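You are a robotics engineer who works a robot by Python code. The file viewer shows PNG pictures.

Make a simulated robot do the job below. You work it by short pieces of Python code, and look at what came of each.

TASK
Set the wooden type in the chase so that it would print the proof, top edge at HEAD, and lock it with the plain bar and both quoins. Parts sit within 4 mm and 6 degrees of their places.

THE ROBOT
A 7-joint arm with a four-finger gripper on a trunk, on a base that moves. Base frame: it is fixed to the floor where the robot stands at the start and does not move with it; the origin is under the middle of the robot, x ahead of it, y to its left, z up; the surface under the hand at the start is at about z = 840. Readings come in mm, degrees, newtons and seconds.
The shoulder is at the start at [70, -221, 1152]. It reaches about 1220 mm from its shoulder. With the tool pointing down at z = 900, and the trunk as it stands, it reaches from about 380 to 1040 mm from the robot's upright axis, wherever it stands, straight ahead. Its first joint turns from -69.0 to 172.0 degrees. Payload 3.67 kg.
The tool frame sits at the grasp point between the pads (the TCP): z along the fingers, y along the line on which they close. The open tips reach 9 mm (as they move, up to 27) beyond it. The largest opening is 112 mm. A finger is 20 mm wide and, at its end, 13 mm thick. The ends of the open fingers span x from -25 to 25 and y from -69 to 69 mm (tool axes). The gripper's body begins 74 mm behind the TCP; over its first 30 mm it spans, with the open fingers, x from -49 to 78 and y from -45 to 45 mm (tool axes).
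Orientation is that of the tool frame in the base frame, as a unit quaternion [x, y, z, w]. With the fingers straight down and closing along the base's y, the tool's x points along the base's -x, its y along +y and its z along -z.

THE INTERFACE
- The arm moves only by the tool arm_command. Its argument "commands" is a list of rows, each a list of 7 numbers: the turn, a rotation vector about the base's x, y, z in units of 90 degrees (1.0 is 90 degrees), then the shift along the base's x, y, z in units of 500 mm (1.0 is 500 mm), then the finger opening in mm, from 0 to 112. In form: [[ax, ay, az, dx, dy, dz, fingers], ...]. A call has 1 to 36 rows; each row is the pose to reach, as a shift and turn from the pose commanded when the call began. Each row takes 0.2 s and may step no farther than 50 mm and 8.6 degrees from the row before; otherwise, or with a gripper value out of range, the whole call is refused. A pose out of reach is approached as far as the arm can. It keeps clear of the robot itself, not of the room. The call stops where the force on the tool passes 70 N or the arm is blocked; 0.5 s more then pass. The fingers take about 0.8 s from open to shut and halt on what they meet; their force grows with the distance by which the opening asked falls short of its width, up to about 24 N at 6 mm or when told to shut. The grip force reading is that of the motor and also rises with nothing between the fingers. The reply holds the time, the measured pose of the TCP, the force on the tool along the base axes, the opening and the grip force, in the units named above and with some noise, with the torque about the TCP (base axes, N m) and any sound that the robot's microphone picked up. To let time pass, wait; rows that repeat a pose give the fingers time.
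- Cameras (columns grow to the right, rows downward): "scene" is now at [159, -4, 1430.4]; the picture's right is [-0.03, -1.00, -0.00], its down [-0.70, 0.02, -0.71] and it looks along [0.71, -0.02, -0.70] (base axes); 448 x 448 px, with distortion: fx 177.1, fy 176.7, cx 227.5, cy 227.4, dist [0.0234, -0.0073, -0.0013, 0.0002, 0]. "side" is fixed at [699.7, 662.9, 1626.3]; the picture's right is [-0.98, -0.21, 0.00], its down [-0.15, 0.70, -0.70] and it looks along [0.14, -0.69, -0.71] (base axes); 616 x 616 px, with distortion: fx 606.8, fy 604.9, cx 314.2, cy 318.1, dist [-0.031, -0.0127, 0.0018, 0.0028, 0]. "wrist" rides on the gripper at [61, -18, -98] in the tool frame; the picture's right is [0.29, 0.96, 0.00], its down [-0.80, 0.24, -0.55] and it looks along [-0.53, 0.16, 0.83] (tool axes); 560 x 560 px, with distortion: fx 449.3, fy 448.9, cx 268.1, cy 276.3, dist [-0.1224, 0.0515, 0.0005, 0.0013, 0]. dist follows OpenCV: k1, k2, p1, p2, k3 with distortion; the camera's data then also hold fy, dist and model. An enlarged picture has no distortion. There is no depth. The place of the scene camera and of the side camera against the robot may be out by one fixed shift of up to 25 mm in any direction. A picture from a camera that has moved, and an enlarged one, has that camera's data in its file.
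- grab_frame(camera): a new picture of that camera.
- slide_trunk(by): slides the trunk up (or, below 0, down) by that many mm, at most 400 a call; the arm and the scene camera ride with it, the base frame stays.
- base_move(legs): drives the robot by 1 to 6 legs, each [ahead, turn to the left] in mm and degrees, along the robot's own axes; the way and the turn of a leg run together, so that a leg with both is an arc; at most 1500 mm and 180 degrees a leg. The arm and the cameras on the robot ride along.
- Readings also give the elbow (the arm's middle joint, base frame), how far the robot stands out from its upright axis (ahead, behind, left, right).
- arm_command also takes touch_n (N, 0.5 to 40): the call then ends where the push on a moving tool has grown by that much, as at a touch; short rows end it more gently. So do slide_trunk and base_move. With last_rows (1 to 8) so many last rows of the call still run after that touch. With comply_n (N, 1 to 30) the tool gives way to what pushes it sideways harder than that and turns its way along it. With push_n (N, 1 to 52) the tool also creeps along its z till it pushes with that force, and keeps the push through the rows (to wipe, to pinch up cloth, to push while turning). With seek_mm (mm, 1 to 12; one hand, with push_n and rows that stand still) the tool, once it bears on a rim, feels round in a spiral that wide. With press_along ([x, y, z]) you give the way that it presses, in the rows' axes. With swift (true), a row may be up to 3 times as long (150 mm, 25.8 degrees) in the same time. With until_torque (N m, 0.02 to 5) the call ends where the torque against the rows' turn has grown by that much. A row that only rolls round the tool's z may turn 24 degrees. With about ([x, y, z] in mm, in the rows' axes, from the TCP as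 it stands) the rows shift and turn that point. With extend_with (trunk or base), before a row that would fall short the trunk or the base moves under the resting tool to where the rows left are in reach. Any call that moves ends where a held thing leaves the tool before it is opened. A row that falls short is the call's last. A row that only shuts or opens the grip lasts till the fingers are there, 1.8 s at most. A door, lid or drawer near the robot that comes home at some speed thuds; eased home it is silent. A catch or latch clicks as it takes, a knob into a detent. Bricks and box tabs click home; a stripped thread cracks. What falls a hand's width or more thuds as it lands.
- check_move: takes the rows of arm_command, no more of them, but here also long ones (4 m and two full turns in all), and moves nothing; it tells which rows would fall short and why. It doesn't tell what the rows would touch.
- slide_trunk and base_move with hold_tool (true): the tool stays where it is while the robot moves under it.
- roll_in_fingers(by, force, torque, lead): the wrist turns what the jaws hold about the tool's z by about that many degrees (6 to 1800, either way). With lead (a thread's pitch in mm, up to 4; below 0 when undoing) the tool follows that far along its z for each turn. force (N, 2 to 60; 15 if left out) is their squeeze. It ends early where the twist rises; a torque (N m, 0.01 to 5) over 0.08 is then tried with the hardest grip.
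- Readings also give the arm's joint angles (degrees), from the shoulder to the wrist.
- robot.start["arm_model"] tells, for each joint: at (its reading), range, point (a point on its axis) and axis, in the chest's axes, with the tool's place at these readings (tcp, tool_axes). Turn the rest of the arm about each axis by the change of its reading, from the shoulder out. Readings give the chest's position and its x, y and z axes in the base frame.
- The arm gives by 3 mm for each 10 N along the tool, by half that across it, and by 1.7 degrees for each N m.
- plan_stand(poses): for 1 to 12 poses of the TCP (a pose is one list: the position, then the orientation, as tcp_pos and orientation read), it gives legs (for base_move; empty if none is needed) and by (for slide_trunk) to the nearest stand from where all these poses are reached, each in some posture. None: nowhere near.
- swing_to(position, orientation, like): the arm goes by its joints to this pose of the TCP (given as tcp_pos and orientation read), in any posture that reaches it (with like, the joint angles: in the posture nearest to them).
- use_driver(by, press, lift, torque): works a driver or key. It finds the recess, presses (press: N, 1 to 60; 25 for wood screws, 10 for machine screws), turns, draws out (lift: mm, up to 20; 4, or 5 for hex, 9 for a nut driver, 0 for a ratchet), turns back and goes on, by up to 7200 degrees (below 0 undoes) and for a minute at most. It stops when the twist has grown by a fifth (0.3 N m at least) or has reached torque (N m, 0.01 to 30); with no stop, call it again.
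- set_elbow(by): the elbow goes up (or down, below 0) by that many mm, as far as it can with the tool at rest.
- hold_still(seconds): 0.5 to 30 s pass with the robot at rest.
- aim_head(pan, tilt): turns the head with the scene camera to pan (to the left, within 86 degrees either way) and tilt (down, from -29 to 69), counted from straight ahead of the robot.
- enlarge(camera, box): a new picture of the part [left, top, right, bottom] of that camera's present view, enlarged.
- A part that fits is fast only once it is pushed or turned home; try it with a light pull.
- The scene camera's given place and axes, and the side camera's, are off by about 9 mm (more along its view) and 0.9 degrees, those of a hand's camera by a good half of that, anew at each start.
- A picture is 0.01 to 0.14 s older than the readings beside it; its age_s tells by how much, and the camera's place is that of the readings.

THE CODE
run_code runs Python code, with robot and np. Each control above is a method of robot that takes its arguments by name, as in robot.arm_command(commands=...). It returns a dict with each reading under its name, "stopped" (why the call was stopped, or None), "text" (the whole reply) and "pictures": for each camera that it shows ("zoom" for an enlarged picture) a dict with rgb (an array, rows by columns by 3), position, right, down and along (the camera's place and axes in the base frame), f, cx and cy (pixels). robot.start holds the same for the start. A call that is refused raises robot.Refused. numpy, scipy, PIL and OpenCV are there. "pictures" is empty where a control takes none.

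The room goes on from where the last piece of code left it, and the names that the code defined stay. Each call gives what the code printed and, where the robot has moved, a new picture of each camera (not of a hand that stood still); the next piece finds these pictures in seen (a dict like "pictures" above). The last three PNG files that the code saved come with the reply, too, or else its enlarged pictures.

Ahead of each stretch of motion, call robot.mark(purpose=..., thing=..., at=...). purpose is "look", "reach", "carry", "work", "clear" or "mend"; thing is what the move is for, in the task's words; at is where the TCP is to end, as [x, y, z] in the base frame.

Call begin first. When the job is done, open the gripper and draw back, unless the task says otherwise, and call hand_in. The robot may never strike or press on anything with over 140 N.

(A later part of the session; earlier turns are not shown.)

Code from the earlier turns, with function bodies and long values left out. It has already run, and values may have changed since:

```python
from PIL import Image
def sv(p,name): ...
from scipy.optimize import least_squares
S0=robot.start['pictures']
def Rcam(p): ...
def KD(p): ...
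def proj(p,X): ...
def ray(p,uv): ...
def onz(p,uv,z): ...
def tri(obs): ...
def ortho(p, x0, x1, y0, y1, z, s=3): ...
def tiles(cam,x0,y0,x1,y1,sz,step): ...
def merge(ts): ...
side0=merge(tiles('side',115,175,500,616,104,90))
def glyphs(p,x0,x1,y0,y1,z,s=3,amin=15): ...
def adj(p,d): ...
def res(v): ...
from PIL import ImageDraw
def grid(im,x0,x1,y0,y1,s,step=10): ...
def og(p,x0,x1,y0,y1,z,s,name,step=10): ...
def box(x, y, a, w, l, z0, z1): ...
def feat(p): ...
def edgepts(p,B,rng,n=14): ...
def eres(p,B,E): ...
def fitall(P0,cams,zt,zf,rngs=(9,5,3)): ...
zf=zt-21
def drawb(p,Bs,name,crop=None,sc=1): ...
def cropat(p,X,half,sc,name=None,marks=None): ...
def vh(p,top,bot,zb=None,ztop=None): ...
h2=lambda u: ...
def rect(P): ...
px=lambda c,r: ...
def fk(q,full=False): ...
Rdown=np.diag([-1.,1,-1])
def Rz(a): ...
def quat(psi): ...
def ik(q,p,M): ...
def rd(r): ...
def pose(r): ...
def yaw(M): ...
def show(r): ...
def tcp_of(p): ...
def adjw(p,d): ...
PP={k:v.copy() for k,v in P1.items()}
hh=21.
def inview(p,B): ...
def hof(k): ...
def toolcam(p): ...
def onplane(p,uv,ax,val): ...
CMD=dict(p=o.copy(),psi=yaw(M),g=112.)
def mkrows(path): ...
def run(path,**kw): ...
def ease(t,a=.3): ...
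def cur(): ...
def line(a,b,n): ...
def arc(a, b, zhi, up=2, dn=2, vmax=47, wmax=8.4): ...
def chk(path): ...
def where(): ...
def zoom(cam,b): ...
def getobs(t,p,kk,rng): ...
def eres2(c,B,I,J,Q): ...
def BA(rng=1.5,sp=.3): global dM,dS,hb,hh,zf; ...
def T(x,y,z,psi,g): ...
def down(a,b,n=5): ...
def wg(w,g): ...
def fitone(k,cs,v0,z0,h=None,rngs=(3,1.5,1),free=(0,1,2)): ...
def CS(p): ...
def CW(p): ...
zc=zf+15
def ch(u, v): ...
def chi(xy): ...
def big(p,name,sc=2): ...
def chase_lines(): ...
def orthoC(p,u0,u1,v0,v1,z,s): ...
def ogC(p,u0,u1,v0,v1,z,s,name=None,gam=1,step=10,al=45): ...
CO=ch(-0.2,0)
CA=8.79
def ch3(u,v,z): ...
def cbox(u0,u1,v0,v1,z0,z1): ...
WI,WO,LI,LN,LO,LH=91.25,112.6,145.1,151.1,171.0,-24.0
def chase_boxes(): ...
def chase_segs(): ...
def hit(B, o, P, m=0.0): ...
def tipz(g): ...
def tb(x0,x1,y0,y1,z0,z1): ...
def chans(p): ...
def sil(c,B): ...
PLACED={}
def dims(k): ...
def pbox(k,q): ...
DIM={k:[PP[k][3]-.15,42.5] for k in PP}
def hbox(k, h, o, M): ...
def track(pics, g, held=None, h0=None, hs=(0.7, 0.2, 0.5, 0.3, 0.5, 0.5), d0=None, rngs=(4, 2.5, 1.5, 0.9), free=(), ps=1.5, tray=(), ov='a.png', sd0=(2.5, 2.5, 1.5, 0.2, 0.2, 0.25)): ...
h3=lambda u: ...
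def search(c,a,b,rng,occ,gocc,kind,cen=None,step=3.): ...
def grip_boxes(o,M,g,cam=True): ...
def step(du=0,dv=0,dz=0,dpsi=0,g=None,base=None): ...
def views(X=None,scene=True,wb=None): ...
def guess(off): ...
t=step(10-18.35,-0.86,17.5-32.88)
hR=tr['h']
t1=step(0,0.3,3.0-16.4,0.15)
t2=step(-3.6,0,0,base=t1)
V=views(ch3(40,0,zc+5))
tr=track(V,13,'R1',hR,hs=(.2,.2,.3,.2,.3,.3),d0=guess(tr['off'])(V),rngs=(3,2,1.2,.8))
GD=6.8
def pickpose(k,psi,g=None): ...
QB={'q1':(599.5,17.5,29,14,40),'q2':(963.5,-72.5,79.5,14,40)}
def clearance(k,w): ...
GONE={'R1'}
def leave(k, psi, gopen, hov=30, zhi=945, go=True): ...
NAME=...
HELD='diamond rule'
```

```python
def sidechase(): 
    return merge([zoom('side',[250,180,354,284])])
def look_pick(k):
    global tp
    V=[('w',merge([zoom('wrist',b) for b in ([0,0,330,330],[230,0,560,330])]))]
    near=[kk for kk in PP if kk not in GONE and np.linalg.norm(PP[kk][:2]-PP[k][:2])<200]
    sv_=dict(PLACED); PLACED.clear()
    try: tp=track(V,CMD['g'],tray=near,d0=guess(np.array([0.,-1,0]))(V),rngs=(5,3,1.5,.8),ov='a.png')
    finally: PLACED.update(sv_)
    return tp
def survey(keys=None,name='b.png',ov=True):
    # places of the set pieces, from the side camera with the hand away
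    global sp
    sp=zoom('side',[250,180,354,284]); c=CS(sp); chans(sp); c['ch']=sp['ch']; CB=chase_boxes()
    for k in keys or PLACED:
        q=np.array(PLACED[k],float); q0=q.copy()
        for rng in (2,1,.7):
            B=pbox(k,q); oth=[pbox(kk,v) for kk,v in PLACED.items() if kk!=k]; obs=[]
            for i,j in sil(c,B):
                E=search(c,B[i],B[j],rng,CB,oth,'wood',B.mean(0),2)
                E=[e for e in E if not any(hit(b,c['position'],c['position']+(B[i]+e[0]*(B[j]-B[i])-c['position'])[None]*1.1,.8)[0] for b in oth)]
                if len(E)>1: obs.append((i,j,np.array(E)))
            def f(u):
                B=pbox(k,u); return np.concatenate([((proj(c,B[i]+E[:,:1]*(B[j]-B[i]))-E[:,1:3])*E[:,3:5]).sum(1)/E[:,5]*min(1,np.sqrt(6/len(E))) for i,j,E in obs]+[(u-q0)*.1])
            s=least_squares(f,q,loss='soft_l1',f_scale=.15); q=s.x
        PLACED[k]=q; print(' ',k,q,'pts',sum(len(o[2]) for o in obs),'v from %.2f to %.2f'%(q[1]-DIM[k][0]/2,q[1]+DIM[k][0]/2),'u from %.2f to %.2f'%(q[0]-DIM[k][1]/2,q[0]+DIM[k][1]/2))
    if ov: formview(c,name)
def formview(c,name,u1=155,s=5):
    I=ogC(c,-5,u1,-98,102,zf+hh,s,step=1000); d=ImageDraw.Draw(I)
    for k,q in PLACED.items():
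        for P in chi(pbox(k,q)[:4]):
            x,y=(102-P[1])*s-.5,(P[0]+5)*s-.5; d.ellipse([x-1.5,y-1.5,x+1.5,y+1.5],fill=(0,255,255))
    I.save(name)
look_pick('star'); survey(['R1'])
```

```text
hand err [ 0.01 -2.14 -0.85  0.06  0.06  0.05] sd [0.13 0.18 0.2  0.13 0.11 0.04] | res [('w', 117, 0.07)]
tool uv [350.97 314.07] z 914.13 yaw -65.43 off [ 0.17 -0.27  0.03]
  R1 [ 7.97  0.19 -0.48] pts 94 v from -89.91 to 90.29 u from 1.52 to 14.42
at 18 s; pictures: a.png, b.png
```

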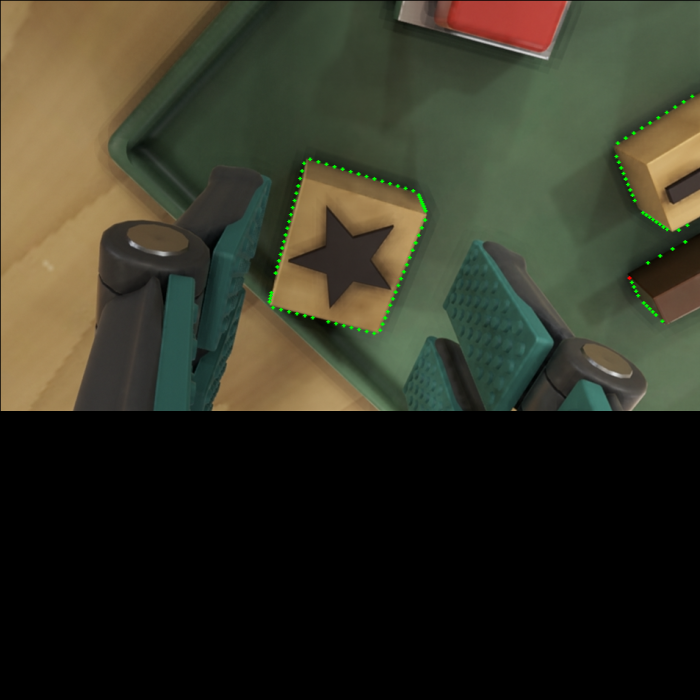

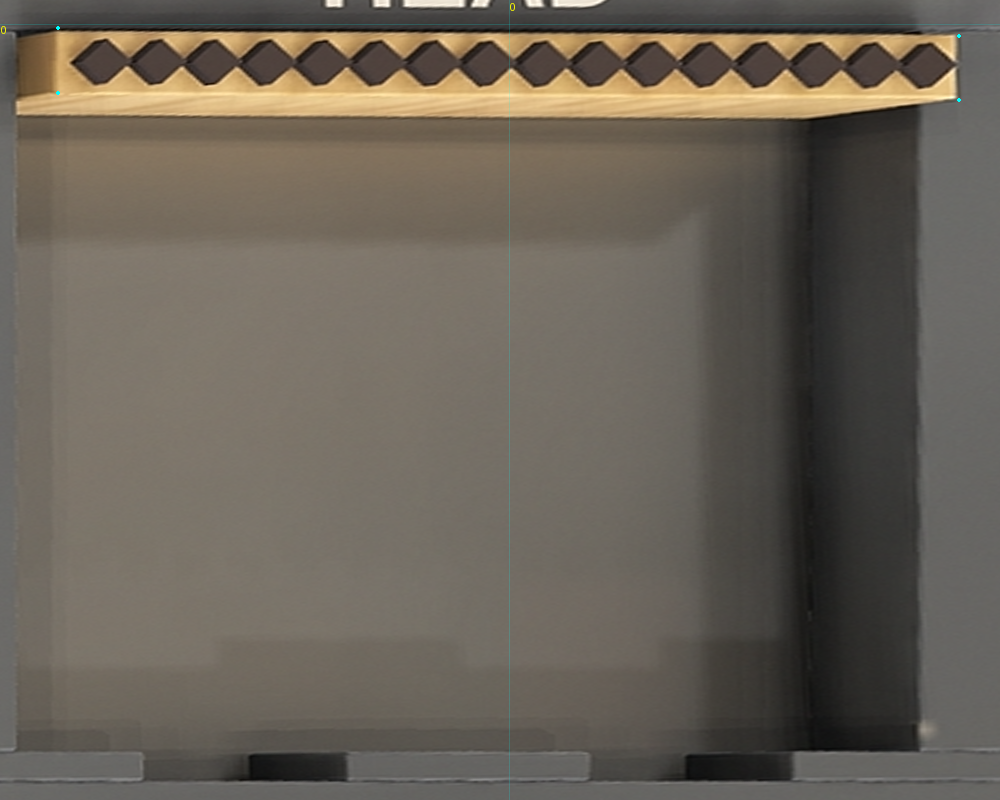

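```python
OFFC={9:np.array([-2.,-1.5,.7]),-171:np.array([-2.,-1.5,.7]),-81:np.array([-2.3,-1.2,1.])}
def fetch(k,psiP,uv,zfoot=28,shift=(0,0),g=None):
    # go down, grip, lift, and carry to above the place
    global HELD,hK,h0K,kK
    t=pickpose(k,CMD['psi']-(yaw(tp['M'])-CMD['psi']+180)%360+180,g)
    want=PP[k][2]-(90 if DIM[k][0]>100 else 0); t[3]=CMD['psi']+((want-yaw(tp['M'])+90)%180-90)
    t[:2]+=Rz(t[3])[:2,:2]@np.array([-shift[0],shift[1]]); zz=t[2]-zf; at=[float(x) for x in t[:3]]
    t[:3]-=tp['off']; t[2]+=.6
    HELD=NAME[k]; kK=k
    rel=(PP[k][2]-t[3]+45)//90*90
    h0K=np.array([-shift[0],0,zz,rel%360,0,0.])
    c=np.r_[ch(*uv),zf+zfoot+zz]-OFFC[psiP]; c[:2]-=Rz(psiP)[:2,:2]@np.array([shift[0],0]); dest=np.r_[c,psiP-9+CA,0]
    p1=down(cur(),t,4)+[wg(t,0)]; p2=arc(wg(t,0),dest,942,up=2,dn=1)
    txt=robot.check_move(commands=mkrows(p1+p2))['text']; print(txt,len(p2),'letter top at',(dest[3]+rel-CA+180)%360-180)
    if 'every row' not in txt: return
    robot.mark(purpose='reach',thing=HELD,at=at); r=run(p1)
    w=DIM[k][0] if DIM[k][0]<100 else DIM[k][1]
    if r['stopped'] or abs(r['finger_gap']-w)>2.5: print('GRIP?'); return r
    GONE.add(k)
    robot.mark(purpose='carry',thing=HELD,at=[float(c[0]),float(c[1]),float(zf+zz+9)]); r=run(p2)
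    return r
def look_place(first=False,free=(),X=None,rngs=None):
    global tr,V,hK
    o=CMD['p']; V=views(np.r_[(o[:2]+ch(60,0))/2,zc+8] if X is None else X,scene=True,wb=([0,0,330,330],[230,0,560,330],[0,190,330,520],[230,190,560,520]))
    psiP=min(OFFC,key=lambda a:abs(a-CMD['psi'])); w=DIM[kK][0] if DIM[kK][0]<100 else DIM[kK][1]
    if first: tr=track(V,w,kK,h0K,hs=(2,.2,1,.3,.5,.5),d0=guess(OFFC[psiP])(V),rngs=rngs or (4,3,2,1.2,.8),free=free,ps=.7); OFFC[psiP]=(OFFC[psiP]+tr['off'])/2
    else: tr=track(V,w,kK,hK,hs=(.4,.2,.4,.3,.6,.6),d0=guess(tr['off'])(V),rngs=rngs or (3,2,1.2,.8),free=free,ps=1.)
    hK=tr['h']; return tr
dC2=tr['v'][12:18]
r=fetch('star',9,(39,-69))
look_place(True)
```

```text
every row is in reach 17 letter top at 0.0
t 20.3 pos [617.9 -49.9 886.7] yaw -65.41 lean [-0.19  0.12] F [-0.5, 0.1, 0.4] T [-0.03, 0.01, 0.03] gap 37.2 ff 23.6 q [126.4, 37.6, 42.5, 136.8, 95.0, 54.3, -20.8] STOP: None
t 24.6 pos [ 985.7 -382.6  912.5] yaw 8.83 lean [-0.02  0.23] F [0.2, 0.3, -0.1] T [-0.02, 0.01, -0.01] gap 37.2 ff 23.9 q [117.4, 54.6, 45.3, 83.0, 109.2, 71.0, -161.5] STOP: None
hand err [-1.46 -0.01 -1.03  0.06 -0.43 -0.2 ] sd [0.2  0.14 0.29 0.15 0.14 0.1 ] | res [('w', 72, 0.08), ('s', 18, 0.05), ('c', 338, 0.24)]
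star in hand [-0.6  -0.01 40.44  0.15  0.22  0.04] | foot u,v [ 38.19 -69.7 ] z 26.79 dyaw -0.10 foot corners z [26.98 26.98 26.6  26.59]
tool uv [ 39.18 -69.76] z 912.07 yaw 8.53 off [-2.06 -2.28  0.68]
at 25 s; pictures: scene, wrist, side
```

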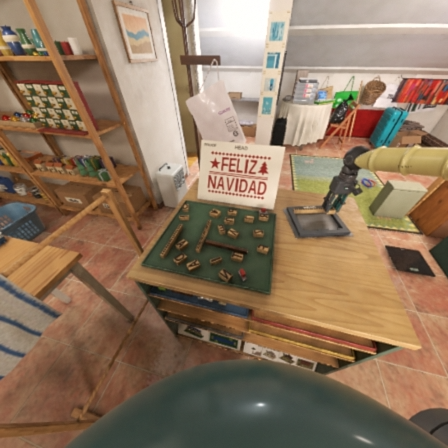

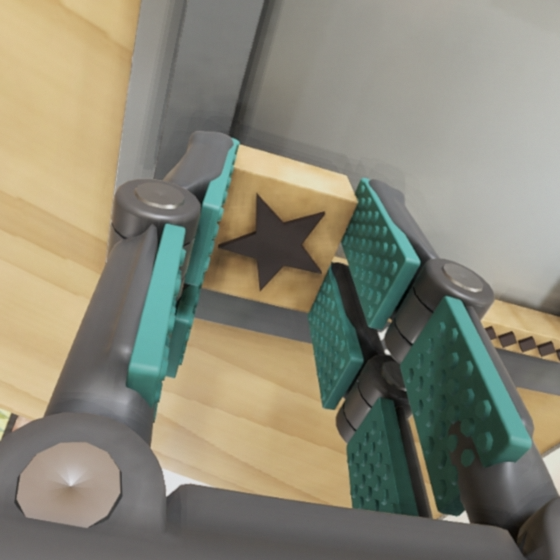

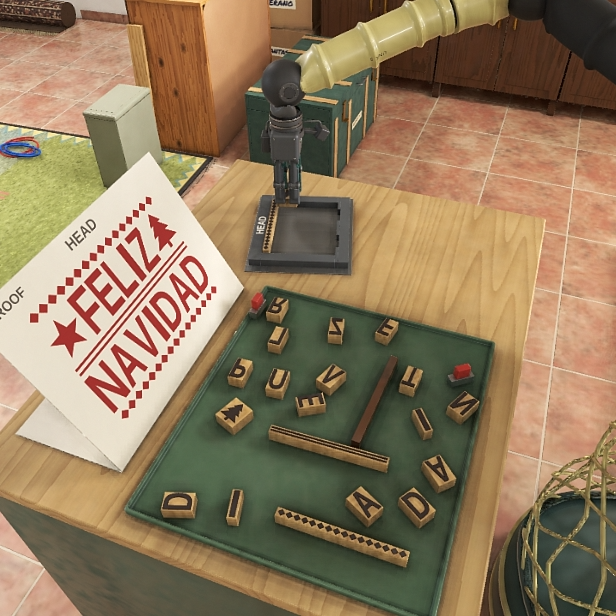

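View /workdir/runs/start0/a.png

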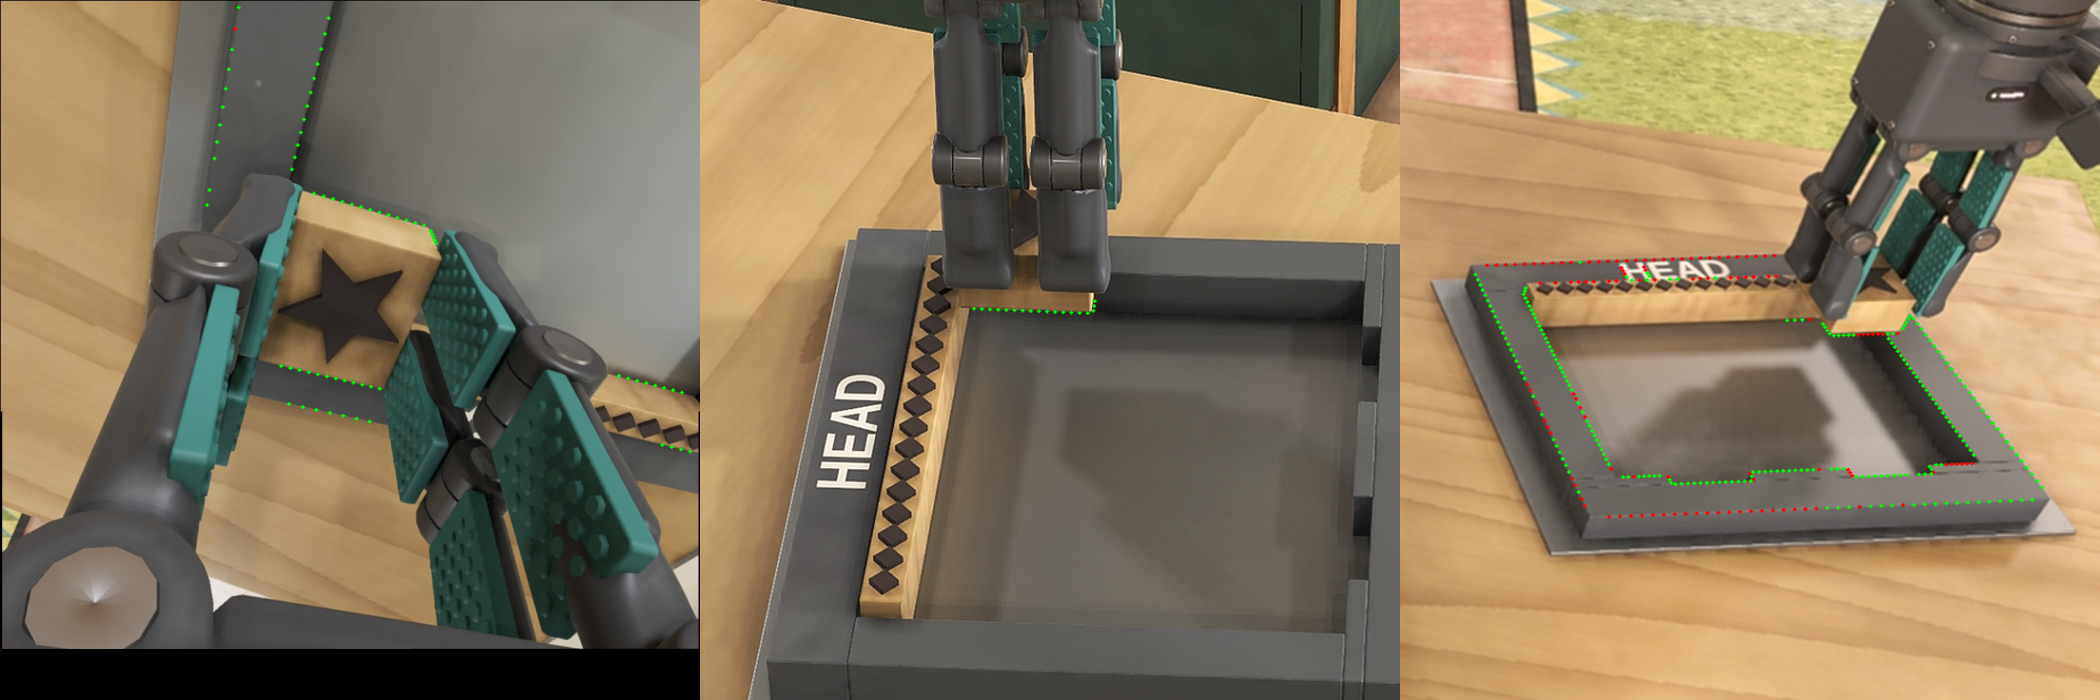

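```python
def sync(r):
    # after a stop the command stands where the tool stopped
    if r['stopped']:
        p=robot.grab_frame(camera='wrist')['pictures']['wrist']; o,M=tcp_of(p); CMD['p']=o-(tcp_of(V[0][1])[0]-CMD_before)
        print('command reset to',CMD['p'])
def seat(uv,via,over=(-.7,-.7),ztip=24.4,touch=5,n1=4,n2=4,look=True):
    global CMD_before
    w=DIM[kK][0] if DIM[kK][0]<100 else DIM[kK][1]
    zt_=ztip-(hK[2]-tipz(w)); u,v=tr['uv']
    t1=step(via[0]-u,via[1]-v,zt_-tr['z'],-tr['da']); t2=step(uv[0]+over[0]-via[0],uv[1]+over[1]-via[1],0,base=t1)
    CMD_before=CMD['p'].copy(); print('foot goes to z',zt_)
    r=run(down(cur(),t1,n1)+line(t1,t2,n2),touch_n=touch); sync(r)
    if look: look_place(); print('tips at',tr['o'][2]-tipz(w)-zf)
    return r
r=seat((34.15,-72.65),(39,-70))
```

```text
foot goes to z 8.942696318821248
t 26.7 pos [ 991.3 -383.3  893.7] yaw 8.83 lean [-0.14  0.33] F [-3.4, 0.7, -1.0] T [0.01, 0.16, 0.05] gap 37.2 ff 23.9 q [115.5, 54.0, 45.4, 81.7, 109.5, 69.9, -162.3] STOP: None
hand err [-1.79 -0.42 -0.58 -0.06  0.03 -0.12] sd [0.23 0.12 0.28 0.15 0.19 0.12] | res [('w', 60, 0.06), ('s', 18, 0.07), ('c', 327, 0.23)]
star in hand [-0.41 -0.24 39.88 -0.12 -0.07 -0.2 ] | foot u,v [ 34.14 -71.99] z 8.54 dyaw -0.11 foot corners z [8.66 8.42 8.42 8.66]
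tool uv [ 34.48 -71.97] z 893.27 yaw 8.80 off [-2.32 -0.87 -0.28]
tips at 23.435297424444343
at 27 s; pictures: scene, wrist, side
```

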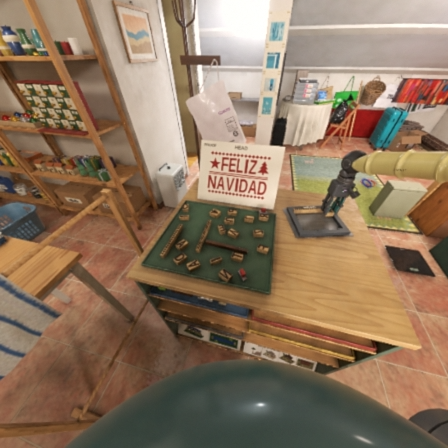

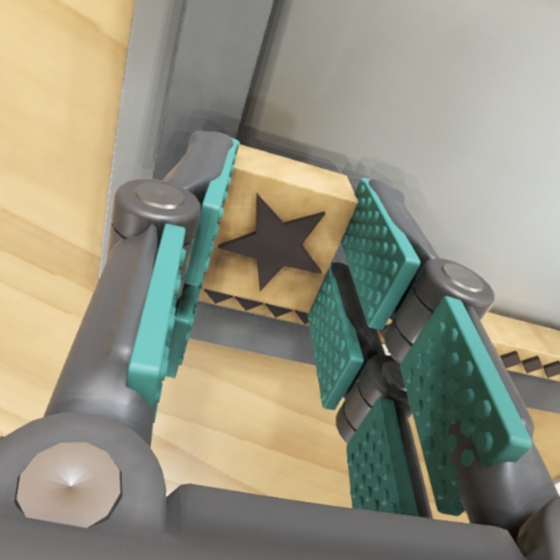

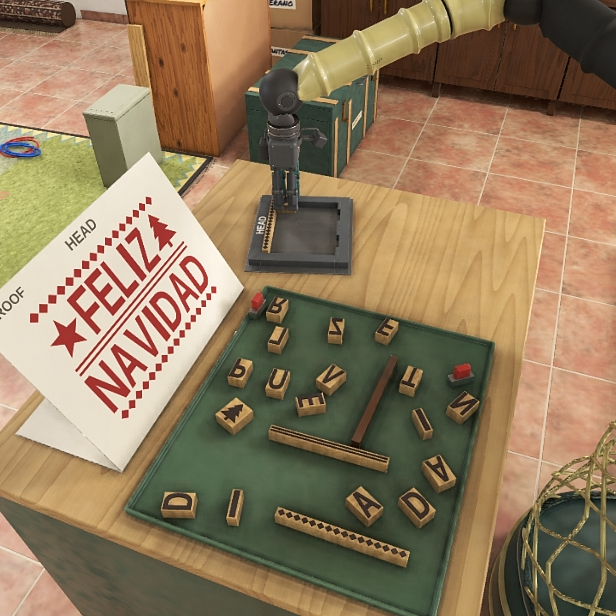

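```python
def done(k,psi,extra=9,**kw):
    PLACED[kK]=np.r_[tr['uv'],0.]; w=DIM[kK][0] if DIM[kK][0]<100 else DIM[kK][1]
    return leave(k,psi,w+extra,**kw)
r=done('F',PP['F'][2]-180)
look_pick('F'); survey(['star','R1'])
```

```text
every row is in reach 19
t 27.8 pos [ 990.  -383.3  896.7] yaw 8.83 lean [-0.33 -0.14] F [0.2, 0.2, 0.3] T [0.01, 0.04, 0.0] gap 46.5 ff 0.0 q [115.9, 53.9, 45.2, 81.9, 109.1, 70.2, -161.9] STOP: None
t 32.4 pos [729.7 -57.1 916.1] yaw -109.38 lean [0.25 0.04] F [0.6, 0.5, 1.4] T [0.0, 0.02, 0.02] gap 37.1 ff 0.1 q [131.0, 34.6, 37.6, 123.5, 107.8, 52.5, 4.9] STOP: None
hand err [-2.02 -3.53 -0.4  -0.12 -0.15  0.09] sd [0.14 0.17 0.16 0.16 0.12 0.04] | res [('w', 133, 0.11)]
tool uv [242.94 289.42] z 915.82 yaw -109.28 off [-0.98 -1.17  0.7 ]
  star [ 34.7  -71.4    0.06] pts 65 v from -89.98 to -52.82 u from 13.45 to 55.95
  R1 [ 6.23 -0.63  0.06] pts 76 v from -90.73 to 89.47 u from -0.22 to 12.68
at 32 s; pictures: scene, wrist, side, a.png, b.png
```

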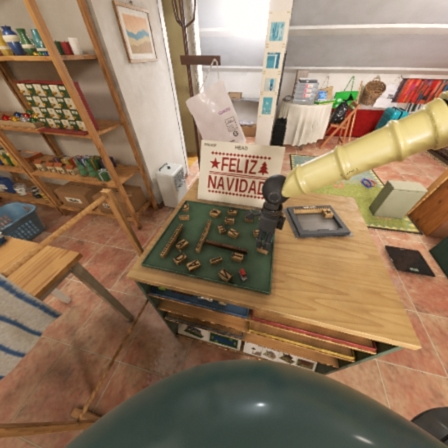

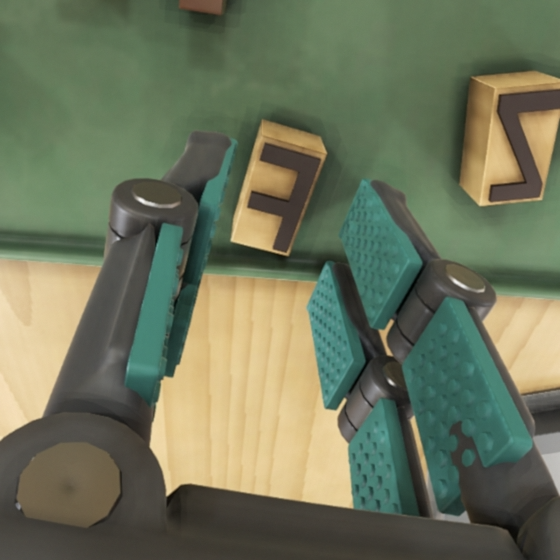

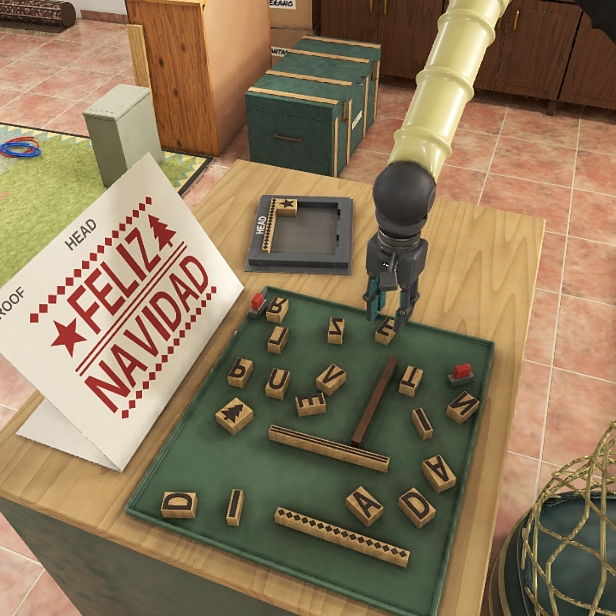

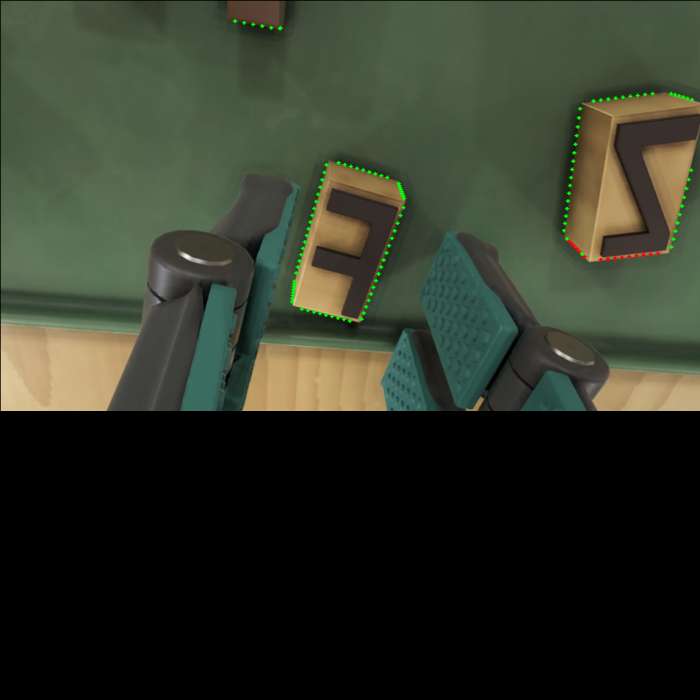

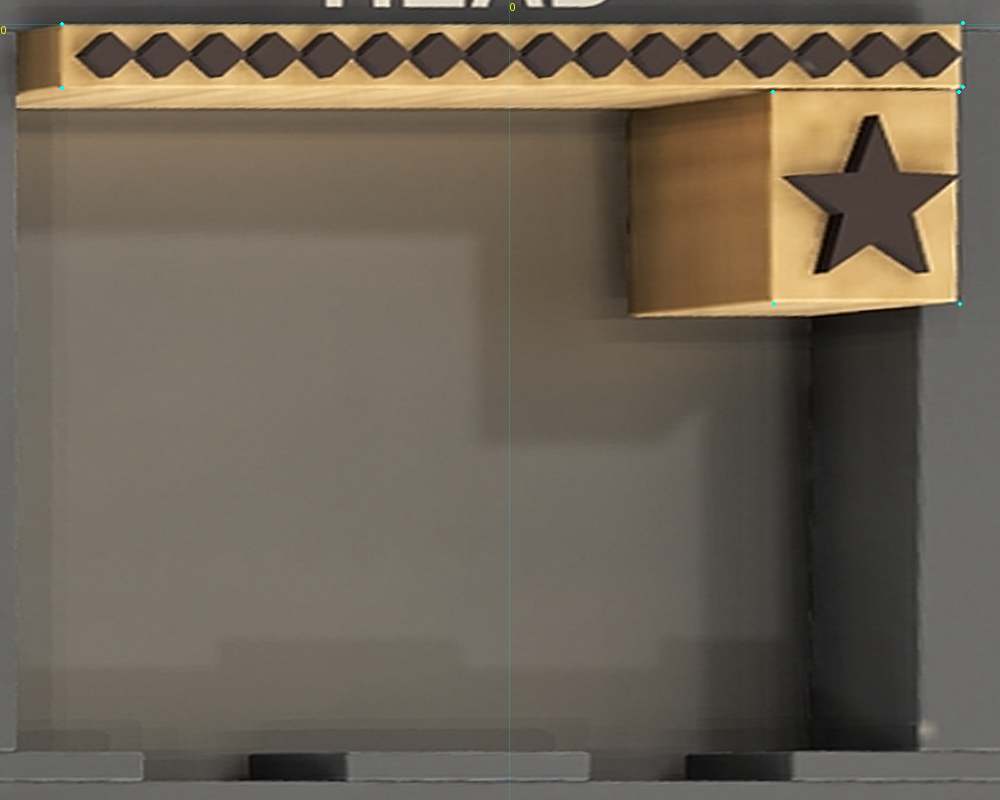

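```python
GD=7.2
for k in DIM:
    if DIM[k][0]<100: DIM[k][1]=42.3
def slot(k,row):
    v=-WI+sum(DIM[kk][0] for kk in row[:row.index(k)])+DIM[k][0]/2
    return (12.8+21.15 if row is ROW1 else 12.8+42.3+12.8+21.15),v
ROW1=['star','F','E','L','I1','Z','tree']; ROW2=['N','A1','V','I2','D2','A2','D1']
print([(k,round(slot(k,ROW1)[1],1)) for k in ROW1],[(k,round(slot(k,ROW2)[1],1)) for k in ROW2])
u,v=slot('F',ROW1)
r=fetch('F',-171,(u+4,v+4.5))
look_place(True)
```

```text
[('star', np.float64(-72.7)), ('F', np.float64(-42.5)), ('E', np.float64(-19.3)), ('L', np.float64(3.4)), ('I1', np.float64(21.6)), ('Z', np.float64(40.8)), ('tree', np.float64(71.6))] [('N', np.float64(-77.1)), ('A1', np.float64(-48.8)), ('V', np.float64(-20.7)), ('I2', np.float64(0.5)), ('D2', np.float64(21.1)), ('A2', np.float64(48.8)), ('D1', np.float64(76.5))]
every row is in reach 14 letter top at 0.0
t 34.6 pos [729.9 -56.3 883.7] yaw -108.96 lean [ 0.16 -0.03] F [-0.4, -0.1, 0.5] T [0.04, -0.01, -0.01] gap 23.2 ff 24.8 q [128.4, 33.5, 36.5, 123.1, 105.1, 50.2, 6.0] STOP: None
t 37.9 pos [ 980.6 -349.7  912.6] yaw -171.28 lean [0.11 0.12] F [-0.1, 0.1, -0.9] T [-0.04, -0.04, -0.02] gap 23.2 ff 23.8 q [126.2, 45.6, 27.9, 85.3, 121.1, 61.2, 17.4] STOP: None
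hand err [-3.31 -2.31  0.14  0.06 -0.05  0.14] sd [0.08 0.13 0.13 0.09 0.07 0.04] | res [('w', 123, 0.12), ('s', 0, 0.0), ('c', 338, 0.32)]
F in hand [  1.2    0.04  39.5  180.08   0.02  -0.03] | foot u,v [ 39.42 -37.75] z 27.96 dyaw -0.02 foot corners z [27.99 27.96 27.93 27.96]
tool uv [ 40.67 -37.75] z 912.31 yaw -171.31 off [-4.73 -1.67  0.29]
at 38 s; pictures: scene, wrist, side
```

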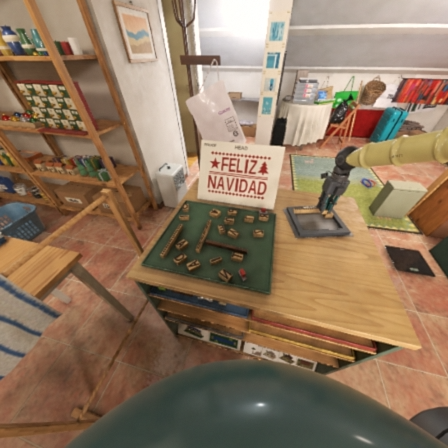

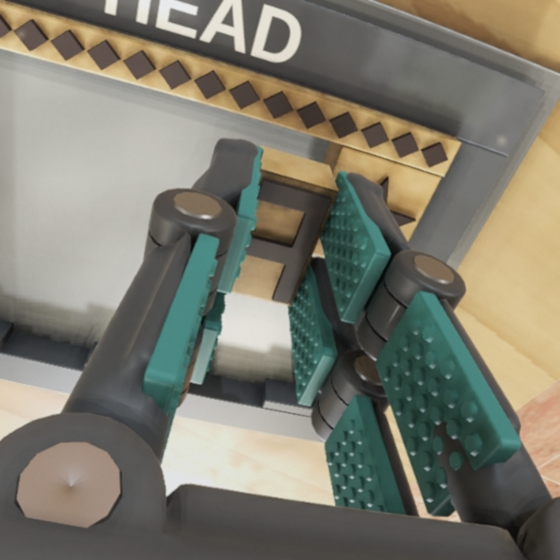

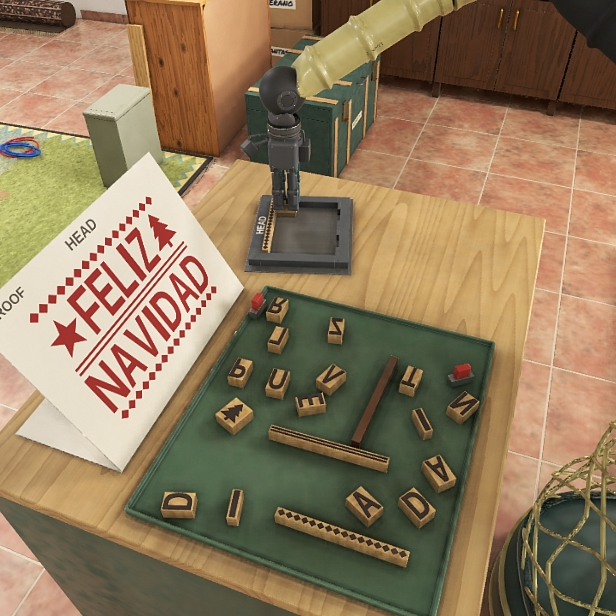

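```python
def seat(uv,via,over=(-.5,-1.),ztip=24.5,touch=8,n1=4,n2=5,look=True,free=()):
    global CMD_before
    w=DIM[kK][0] if DIM[kK][0]<100 else DIM[kK][1]
    zt_=ztip-(hK[2]-tipz(w)); u,v=tr['uv']
    t1=step(via[0]-u,via[1]-v,zt_-tr['z'],-tr['da']); du,dv=uv[0]+over[0]-via[0],uv[1]+over[1]-via[1]
    sl=[step(du*ease(i/n2),dv*ease(i/(n2-1.5)),0,base=t1) for i in range(1,n2+1)]
    CMD_before=CMD['p'].copy(); print('foot goes to z %.1f'%zt_)
    r=run(down(cur(),t1,n1)+sl,touch_n=touch); sync(r)
    if look: look_place(free=free); print('tips at %.1f'%(tr['o'][2]-tipz(w)-zf))
    return r
u,v=slot('F',ROW1)
r=seat((u,v),(u+3.5,v+4.3),free=['star'])
Image.open('a.png').save('b.png')
```

```text
foot goes to z 11.0
t 40.0 pos [ 987.5 -355.1  896.1] yaw -171.17 lean [-0.35  0.09] F [-6.7, 2.1, 2.0] T [0.01, 0.2, 0.07] gap 23.2 ff 24.4 q [123.8, 45.4, 28.5, 83.4, 121.5, 60.8, 16.1] STOP: None
hand err [-4.23 -1.07 -0.48 -0.13 -0.18  0.09] sd [0.07 0.1  0.1  0.09 0.05 0.05] | res [('w', 94, 0.14), ('s', 15, 0.06), ('c', 344, 0.24)]
F in hand [  1.68   0.16  38.73 180.01   0.19   0.22] | foot u,v [ 33.68 -43.17] z 11.31 dyaw 0.08 foot corners z [11.39 11.28 11.24 11.35]
   star [ 35.36 -72.57   0.57] sd [0.28 0.12 0.44]
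tool uv [ 35.31 -43.13] z 894.90 yaw -171.13 off [-5.39 -1.4  -0.17]
tips at 24.0
at 40 s; pictures: scene, wrist, side
```

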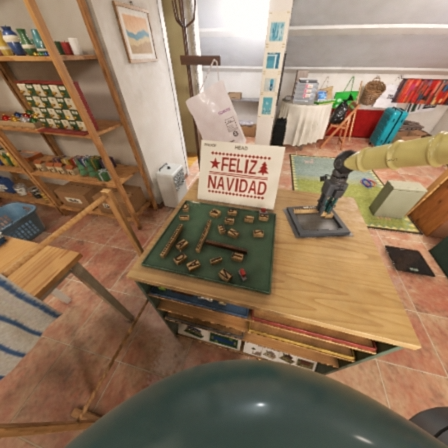

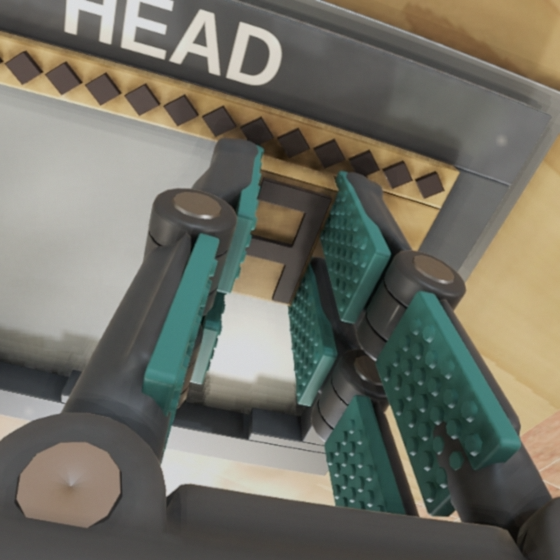

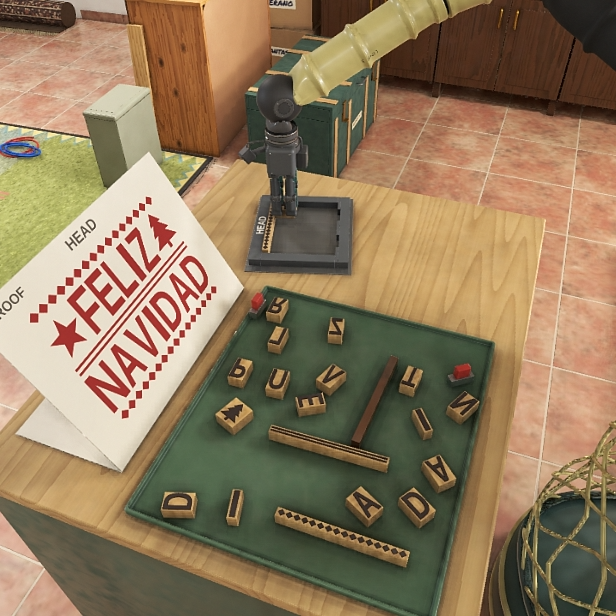

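```python
def leave(k,psi,gopen,hov=30,zhi=945,shift=0,g=None):
    a=wg(cur(),gopen); t=pickpose(k,psi,g) if isinstance(k,str) else np.array(k,float); t[:2]+=Rz(psi)[:2,:2]@[-shift,0]
    if isinstance(k,str): print('finger clearance',clearance(k,t))
    t[2]+=hov
    path=[a,a]+arc(a,t,zhi,up=2,dn=1)
    c=robot.check_move(commands=mkrows(path))['text']; print(c,len(path))
    if 'every row' not in c: return
    robot.mark(purpose='clear',thing=HELD,at=[float(a[0]),float(a[1]),float(a[2])])
    run([a])
    robot.mark(purpose='reach',thing=NAME.get(k,'quoin') if isinstance(k,str) else 'quoin',at=[float(t[0]),float(t[1]),float(t[2]-hov)])
    return run(path[2:])
r=done('E',PP['E'][2]-180,shift=7,g=33)
look_pick('E'); survey(['star','F','R1'])
```

```text
finger clearance [(5.5, 'V'), (6.2, 'U')]
every row is in reach 19
t 41.4 pos [ 987.8 -354.9  896. ] yaw -171.05 lean [-0.49  0.42] F [0.3, -0.7, -0.7] T [0.01, -0.03, 0.03] gap 32.5 ff 0.0 q [123.8, 45.4, 28.6, 83.3, 121.6, 61.0, 15.9] STOP: None
t 45.2 pos [830.5 125.  914.3] yaw -156.21 lean [0.06 0.25] F [0.1, -0.7, 0.5] T [0.01, 0.0, 0.02] gap 32.5 ff 0.0 q [123.9, 12.9, 42.4, 99.8, 124.2, 51.9, 44.9] STOP: None
hand err [-0.98 -2.68 -0.19 -0.08 -0.16  0.06] sd [0.09 0.12 0.06 0.1  0.06 0.03] | res [('w', 201, 0.12)]
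tool uv [115.12 454.16] z 914.28 yaw -156.26 off [-1.37 -2.84 -0.43]
  star [ 34.82 -72.22   0.23] pts 38 v from -90.80 to -53.64 u from 13.67 to 55.97
  F [ 33.67 -41.59  -1.04] pts 14 v from -53.18 to -30.01 u from 12.52 to 54.82
  R1 [ 6.24 -0.4   0.11] pts 73 v from -90.50 to 89.70 u from -0.21 to 12.69
at 45 s; pictures: scene, wrist, side, a.png, b.png
```

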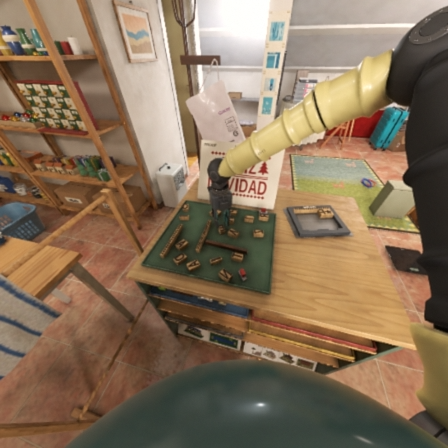

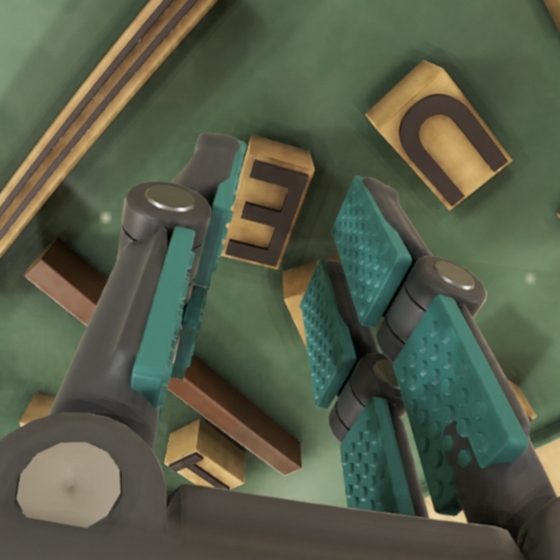

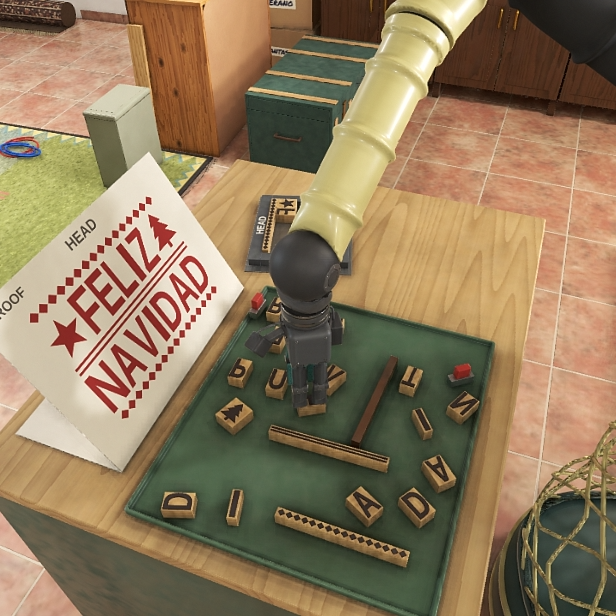

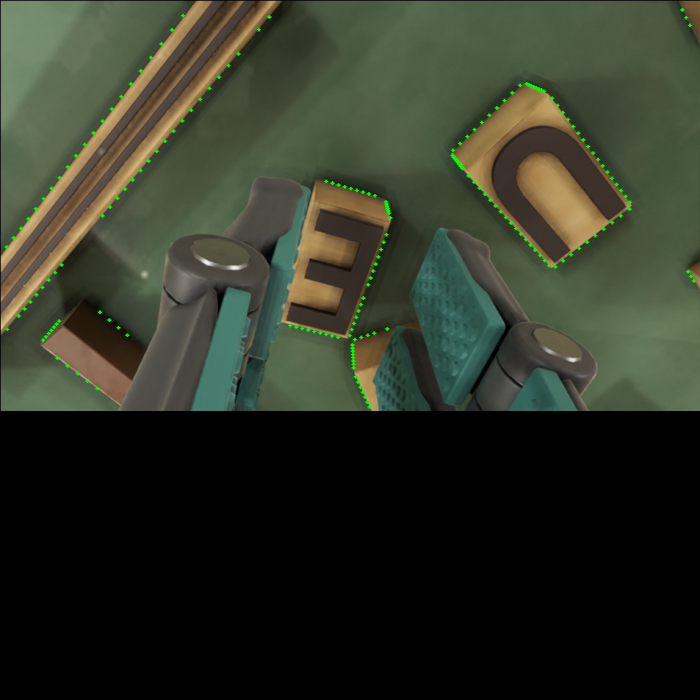

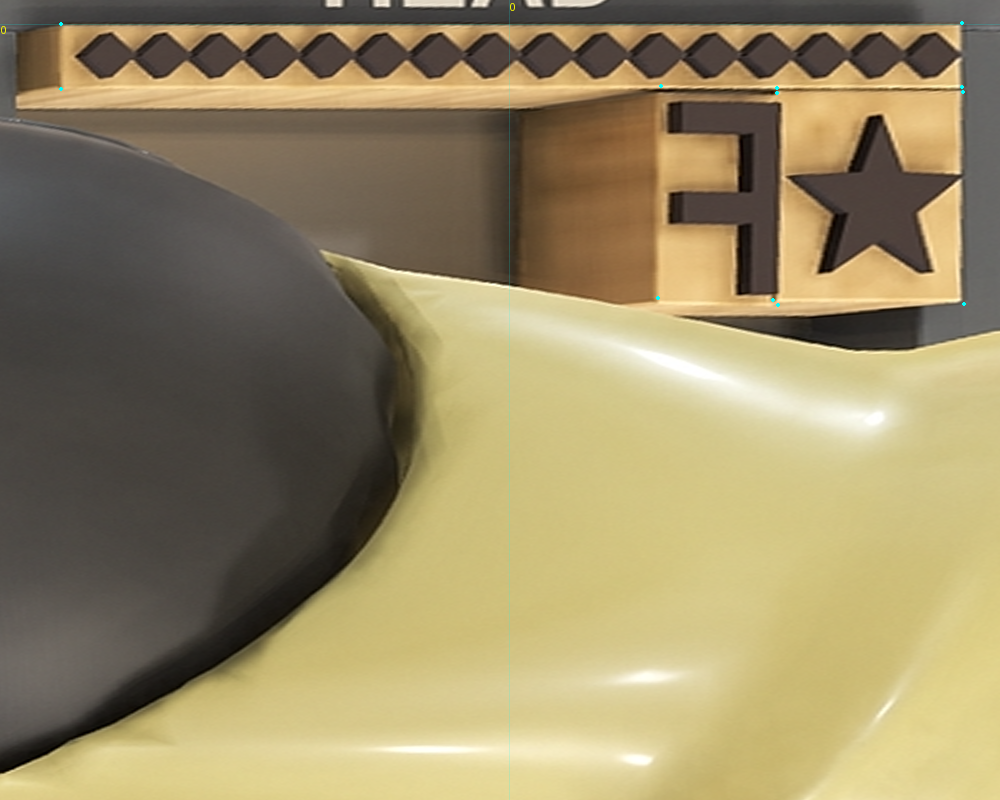

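```python
PLACED['F']=np.array([34.2,-41.1,0.]); PLACED['star']=np.array([34.3,-72.2,0.]); PLACED['R1']=np.array([6.4,-.4,0.])
OFFC[-171]=np.array([-4.7,-1.6,.3])
u,v=slot('E',ROW1)
r=fetch('E',-171,(u+3.5,v+4.6),shift=(7,0),g=33)
look_place(True)
```

```text
every row is in reach 16 letter top at 0.0
t 46.8 pos [831.8 129.7 884.7] yaw -155.76 lean [0.09 0.14] F [-0.2, 0.1, 0.2] T [0.0, -0.01, -0.03] gap 23.0 ff 23.5 q [121.6, 11.9, 41.7, 99.0, 122.8, 50.2, 45.2] STOP: None
t 50.6 pos [ 989.5 -326.6  912.3] yaw -170.94 lean [ 0.25 -0.21] F [-0.7, 0.7, 0.4] T [0.0, 0.02, -0.01] gap 23.0 ff 23.5 q [124.9, 43.6, 29.3, 84.7, 121.4, 61.2, 18.7] STOP: None
hand err [-3.38 -2.25 -0.86 -0.21 -0.06 -0.16] sd [0.1  0.11 0.11 0.08 0.06 0.04] | res [('w', 126, 0.18), ('s', 12, 0.2), ('c', 352, 0.44)]
E in hand [ -8.78   0.09  41.92 180.01  -0.2   -0.58] | foot u,v [ 38.79 -14.43] z 25.24 dyaw 0.03 foot corners z [24.91 25.13 25.56 25.34]
tool uv [ 29.84 -14.03] z 912.00 yaw -171.18 off [-4.19 -0.87 -0.42]
at 51 s; pictures: scene, wrist, side
```

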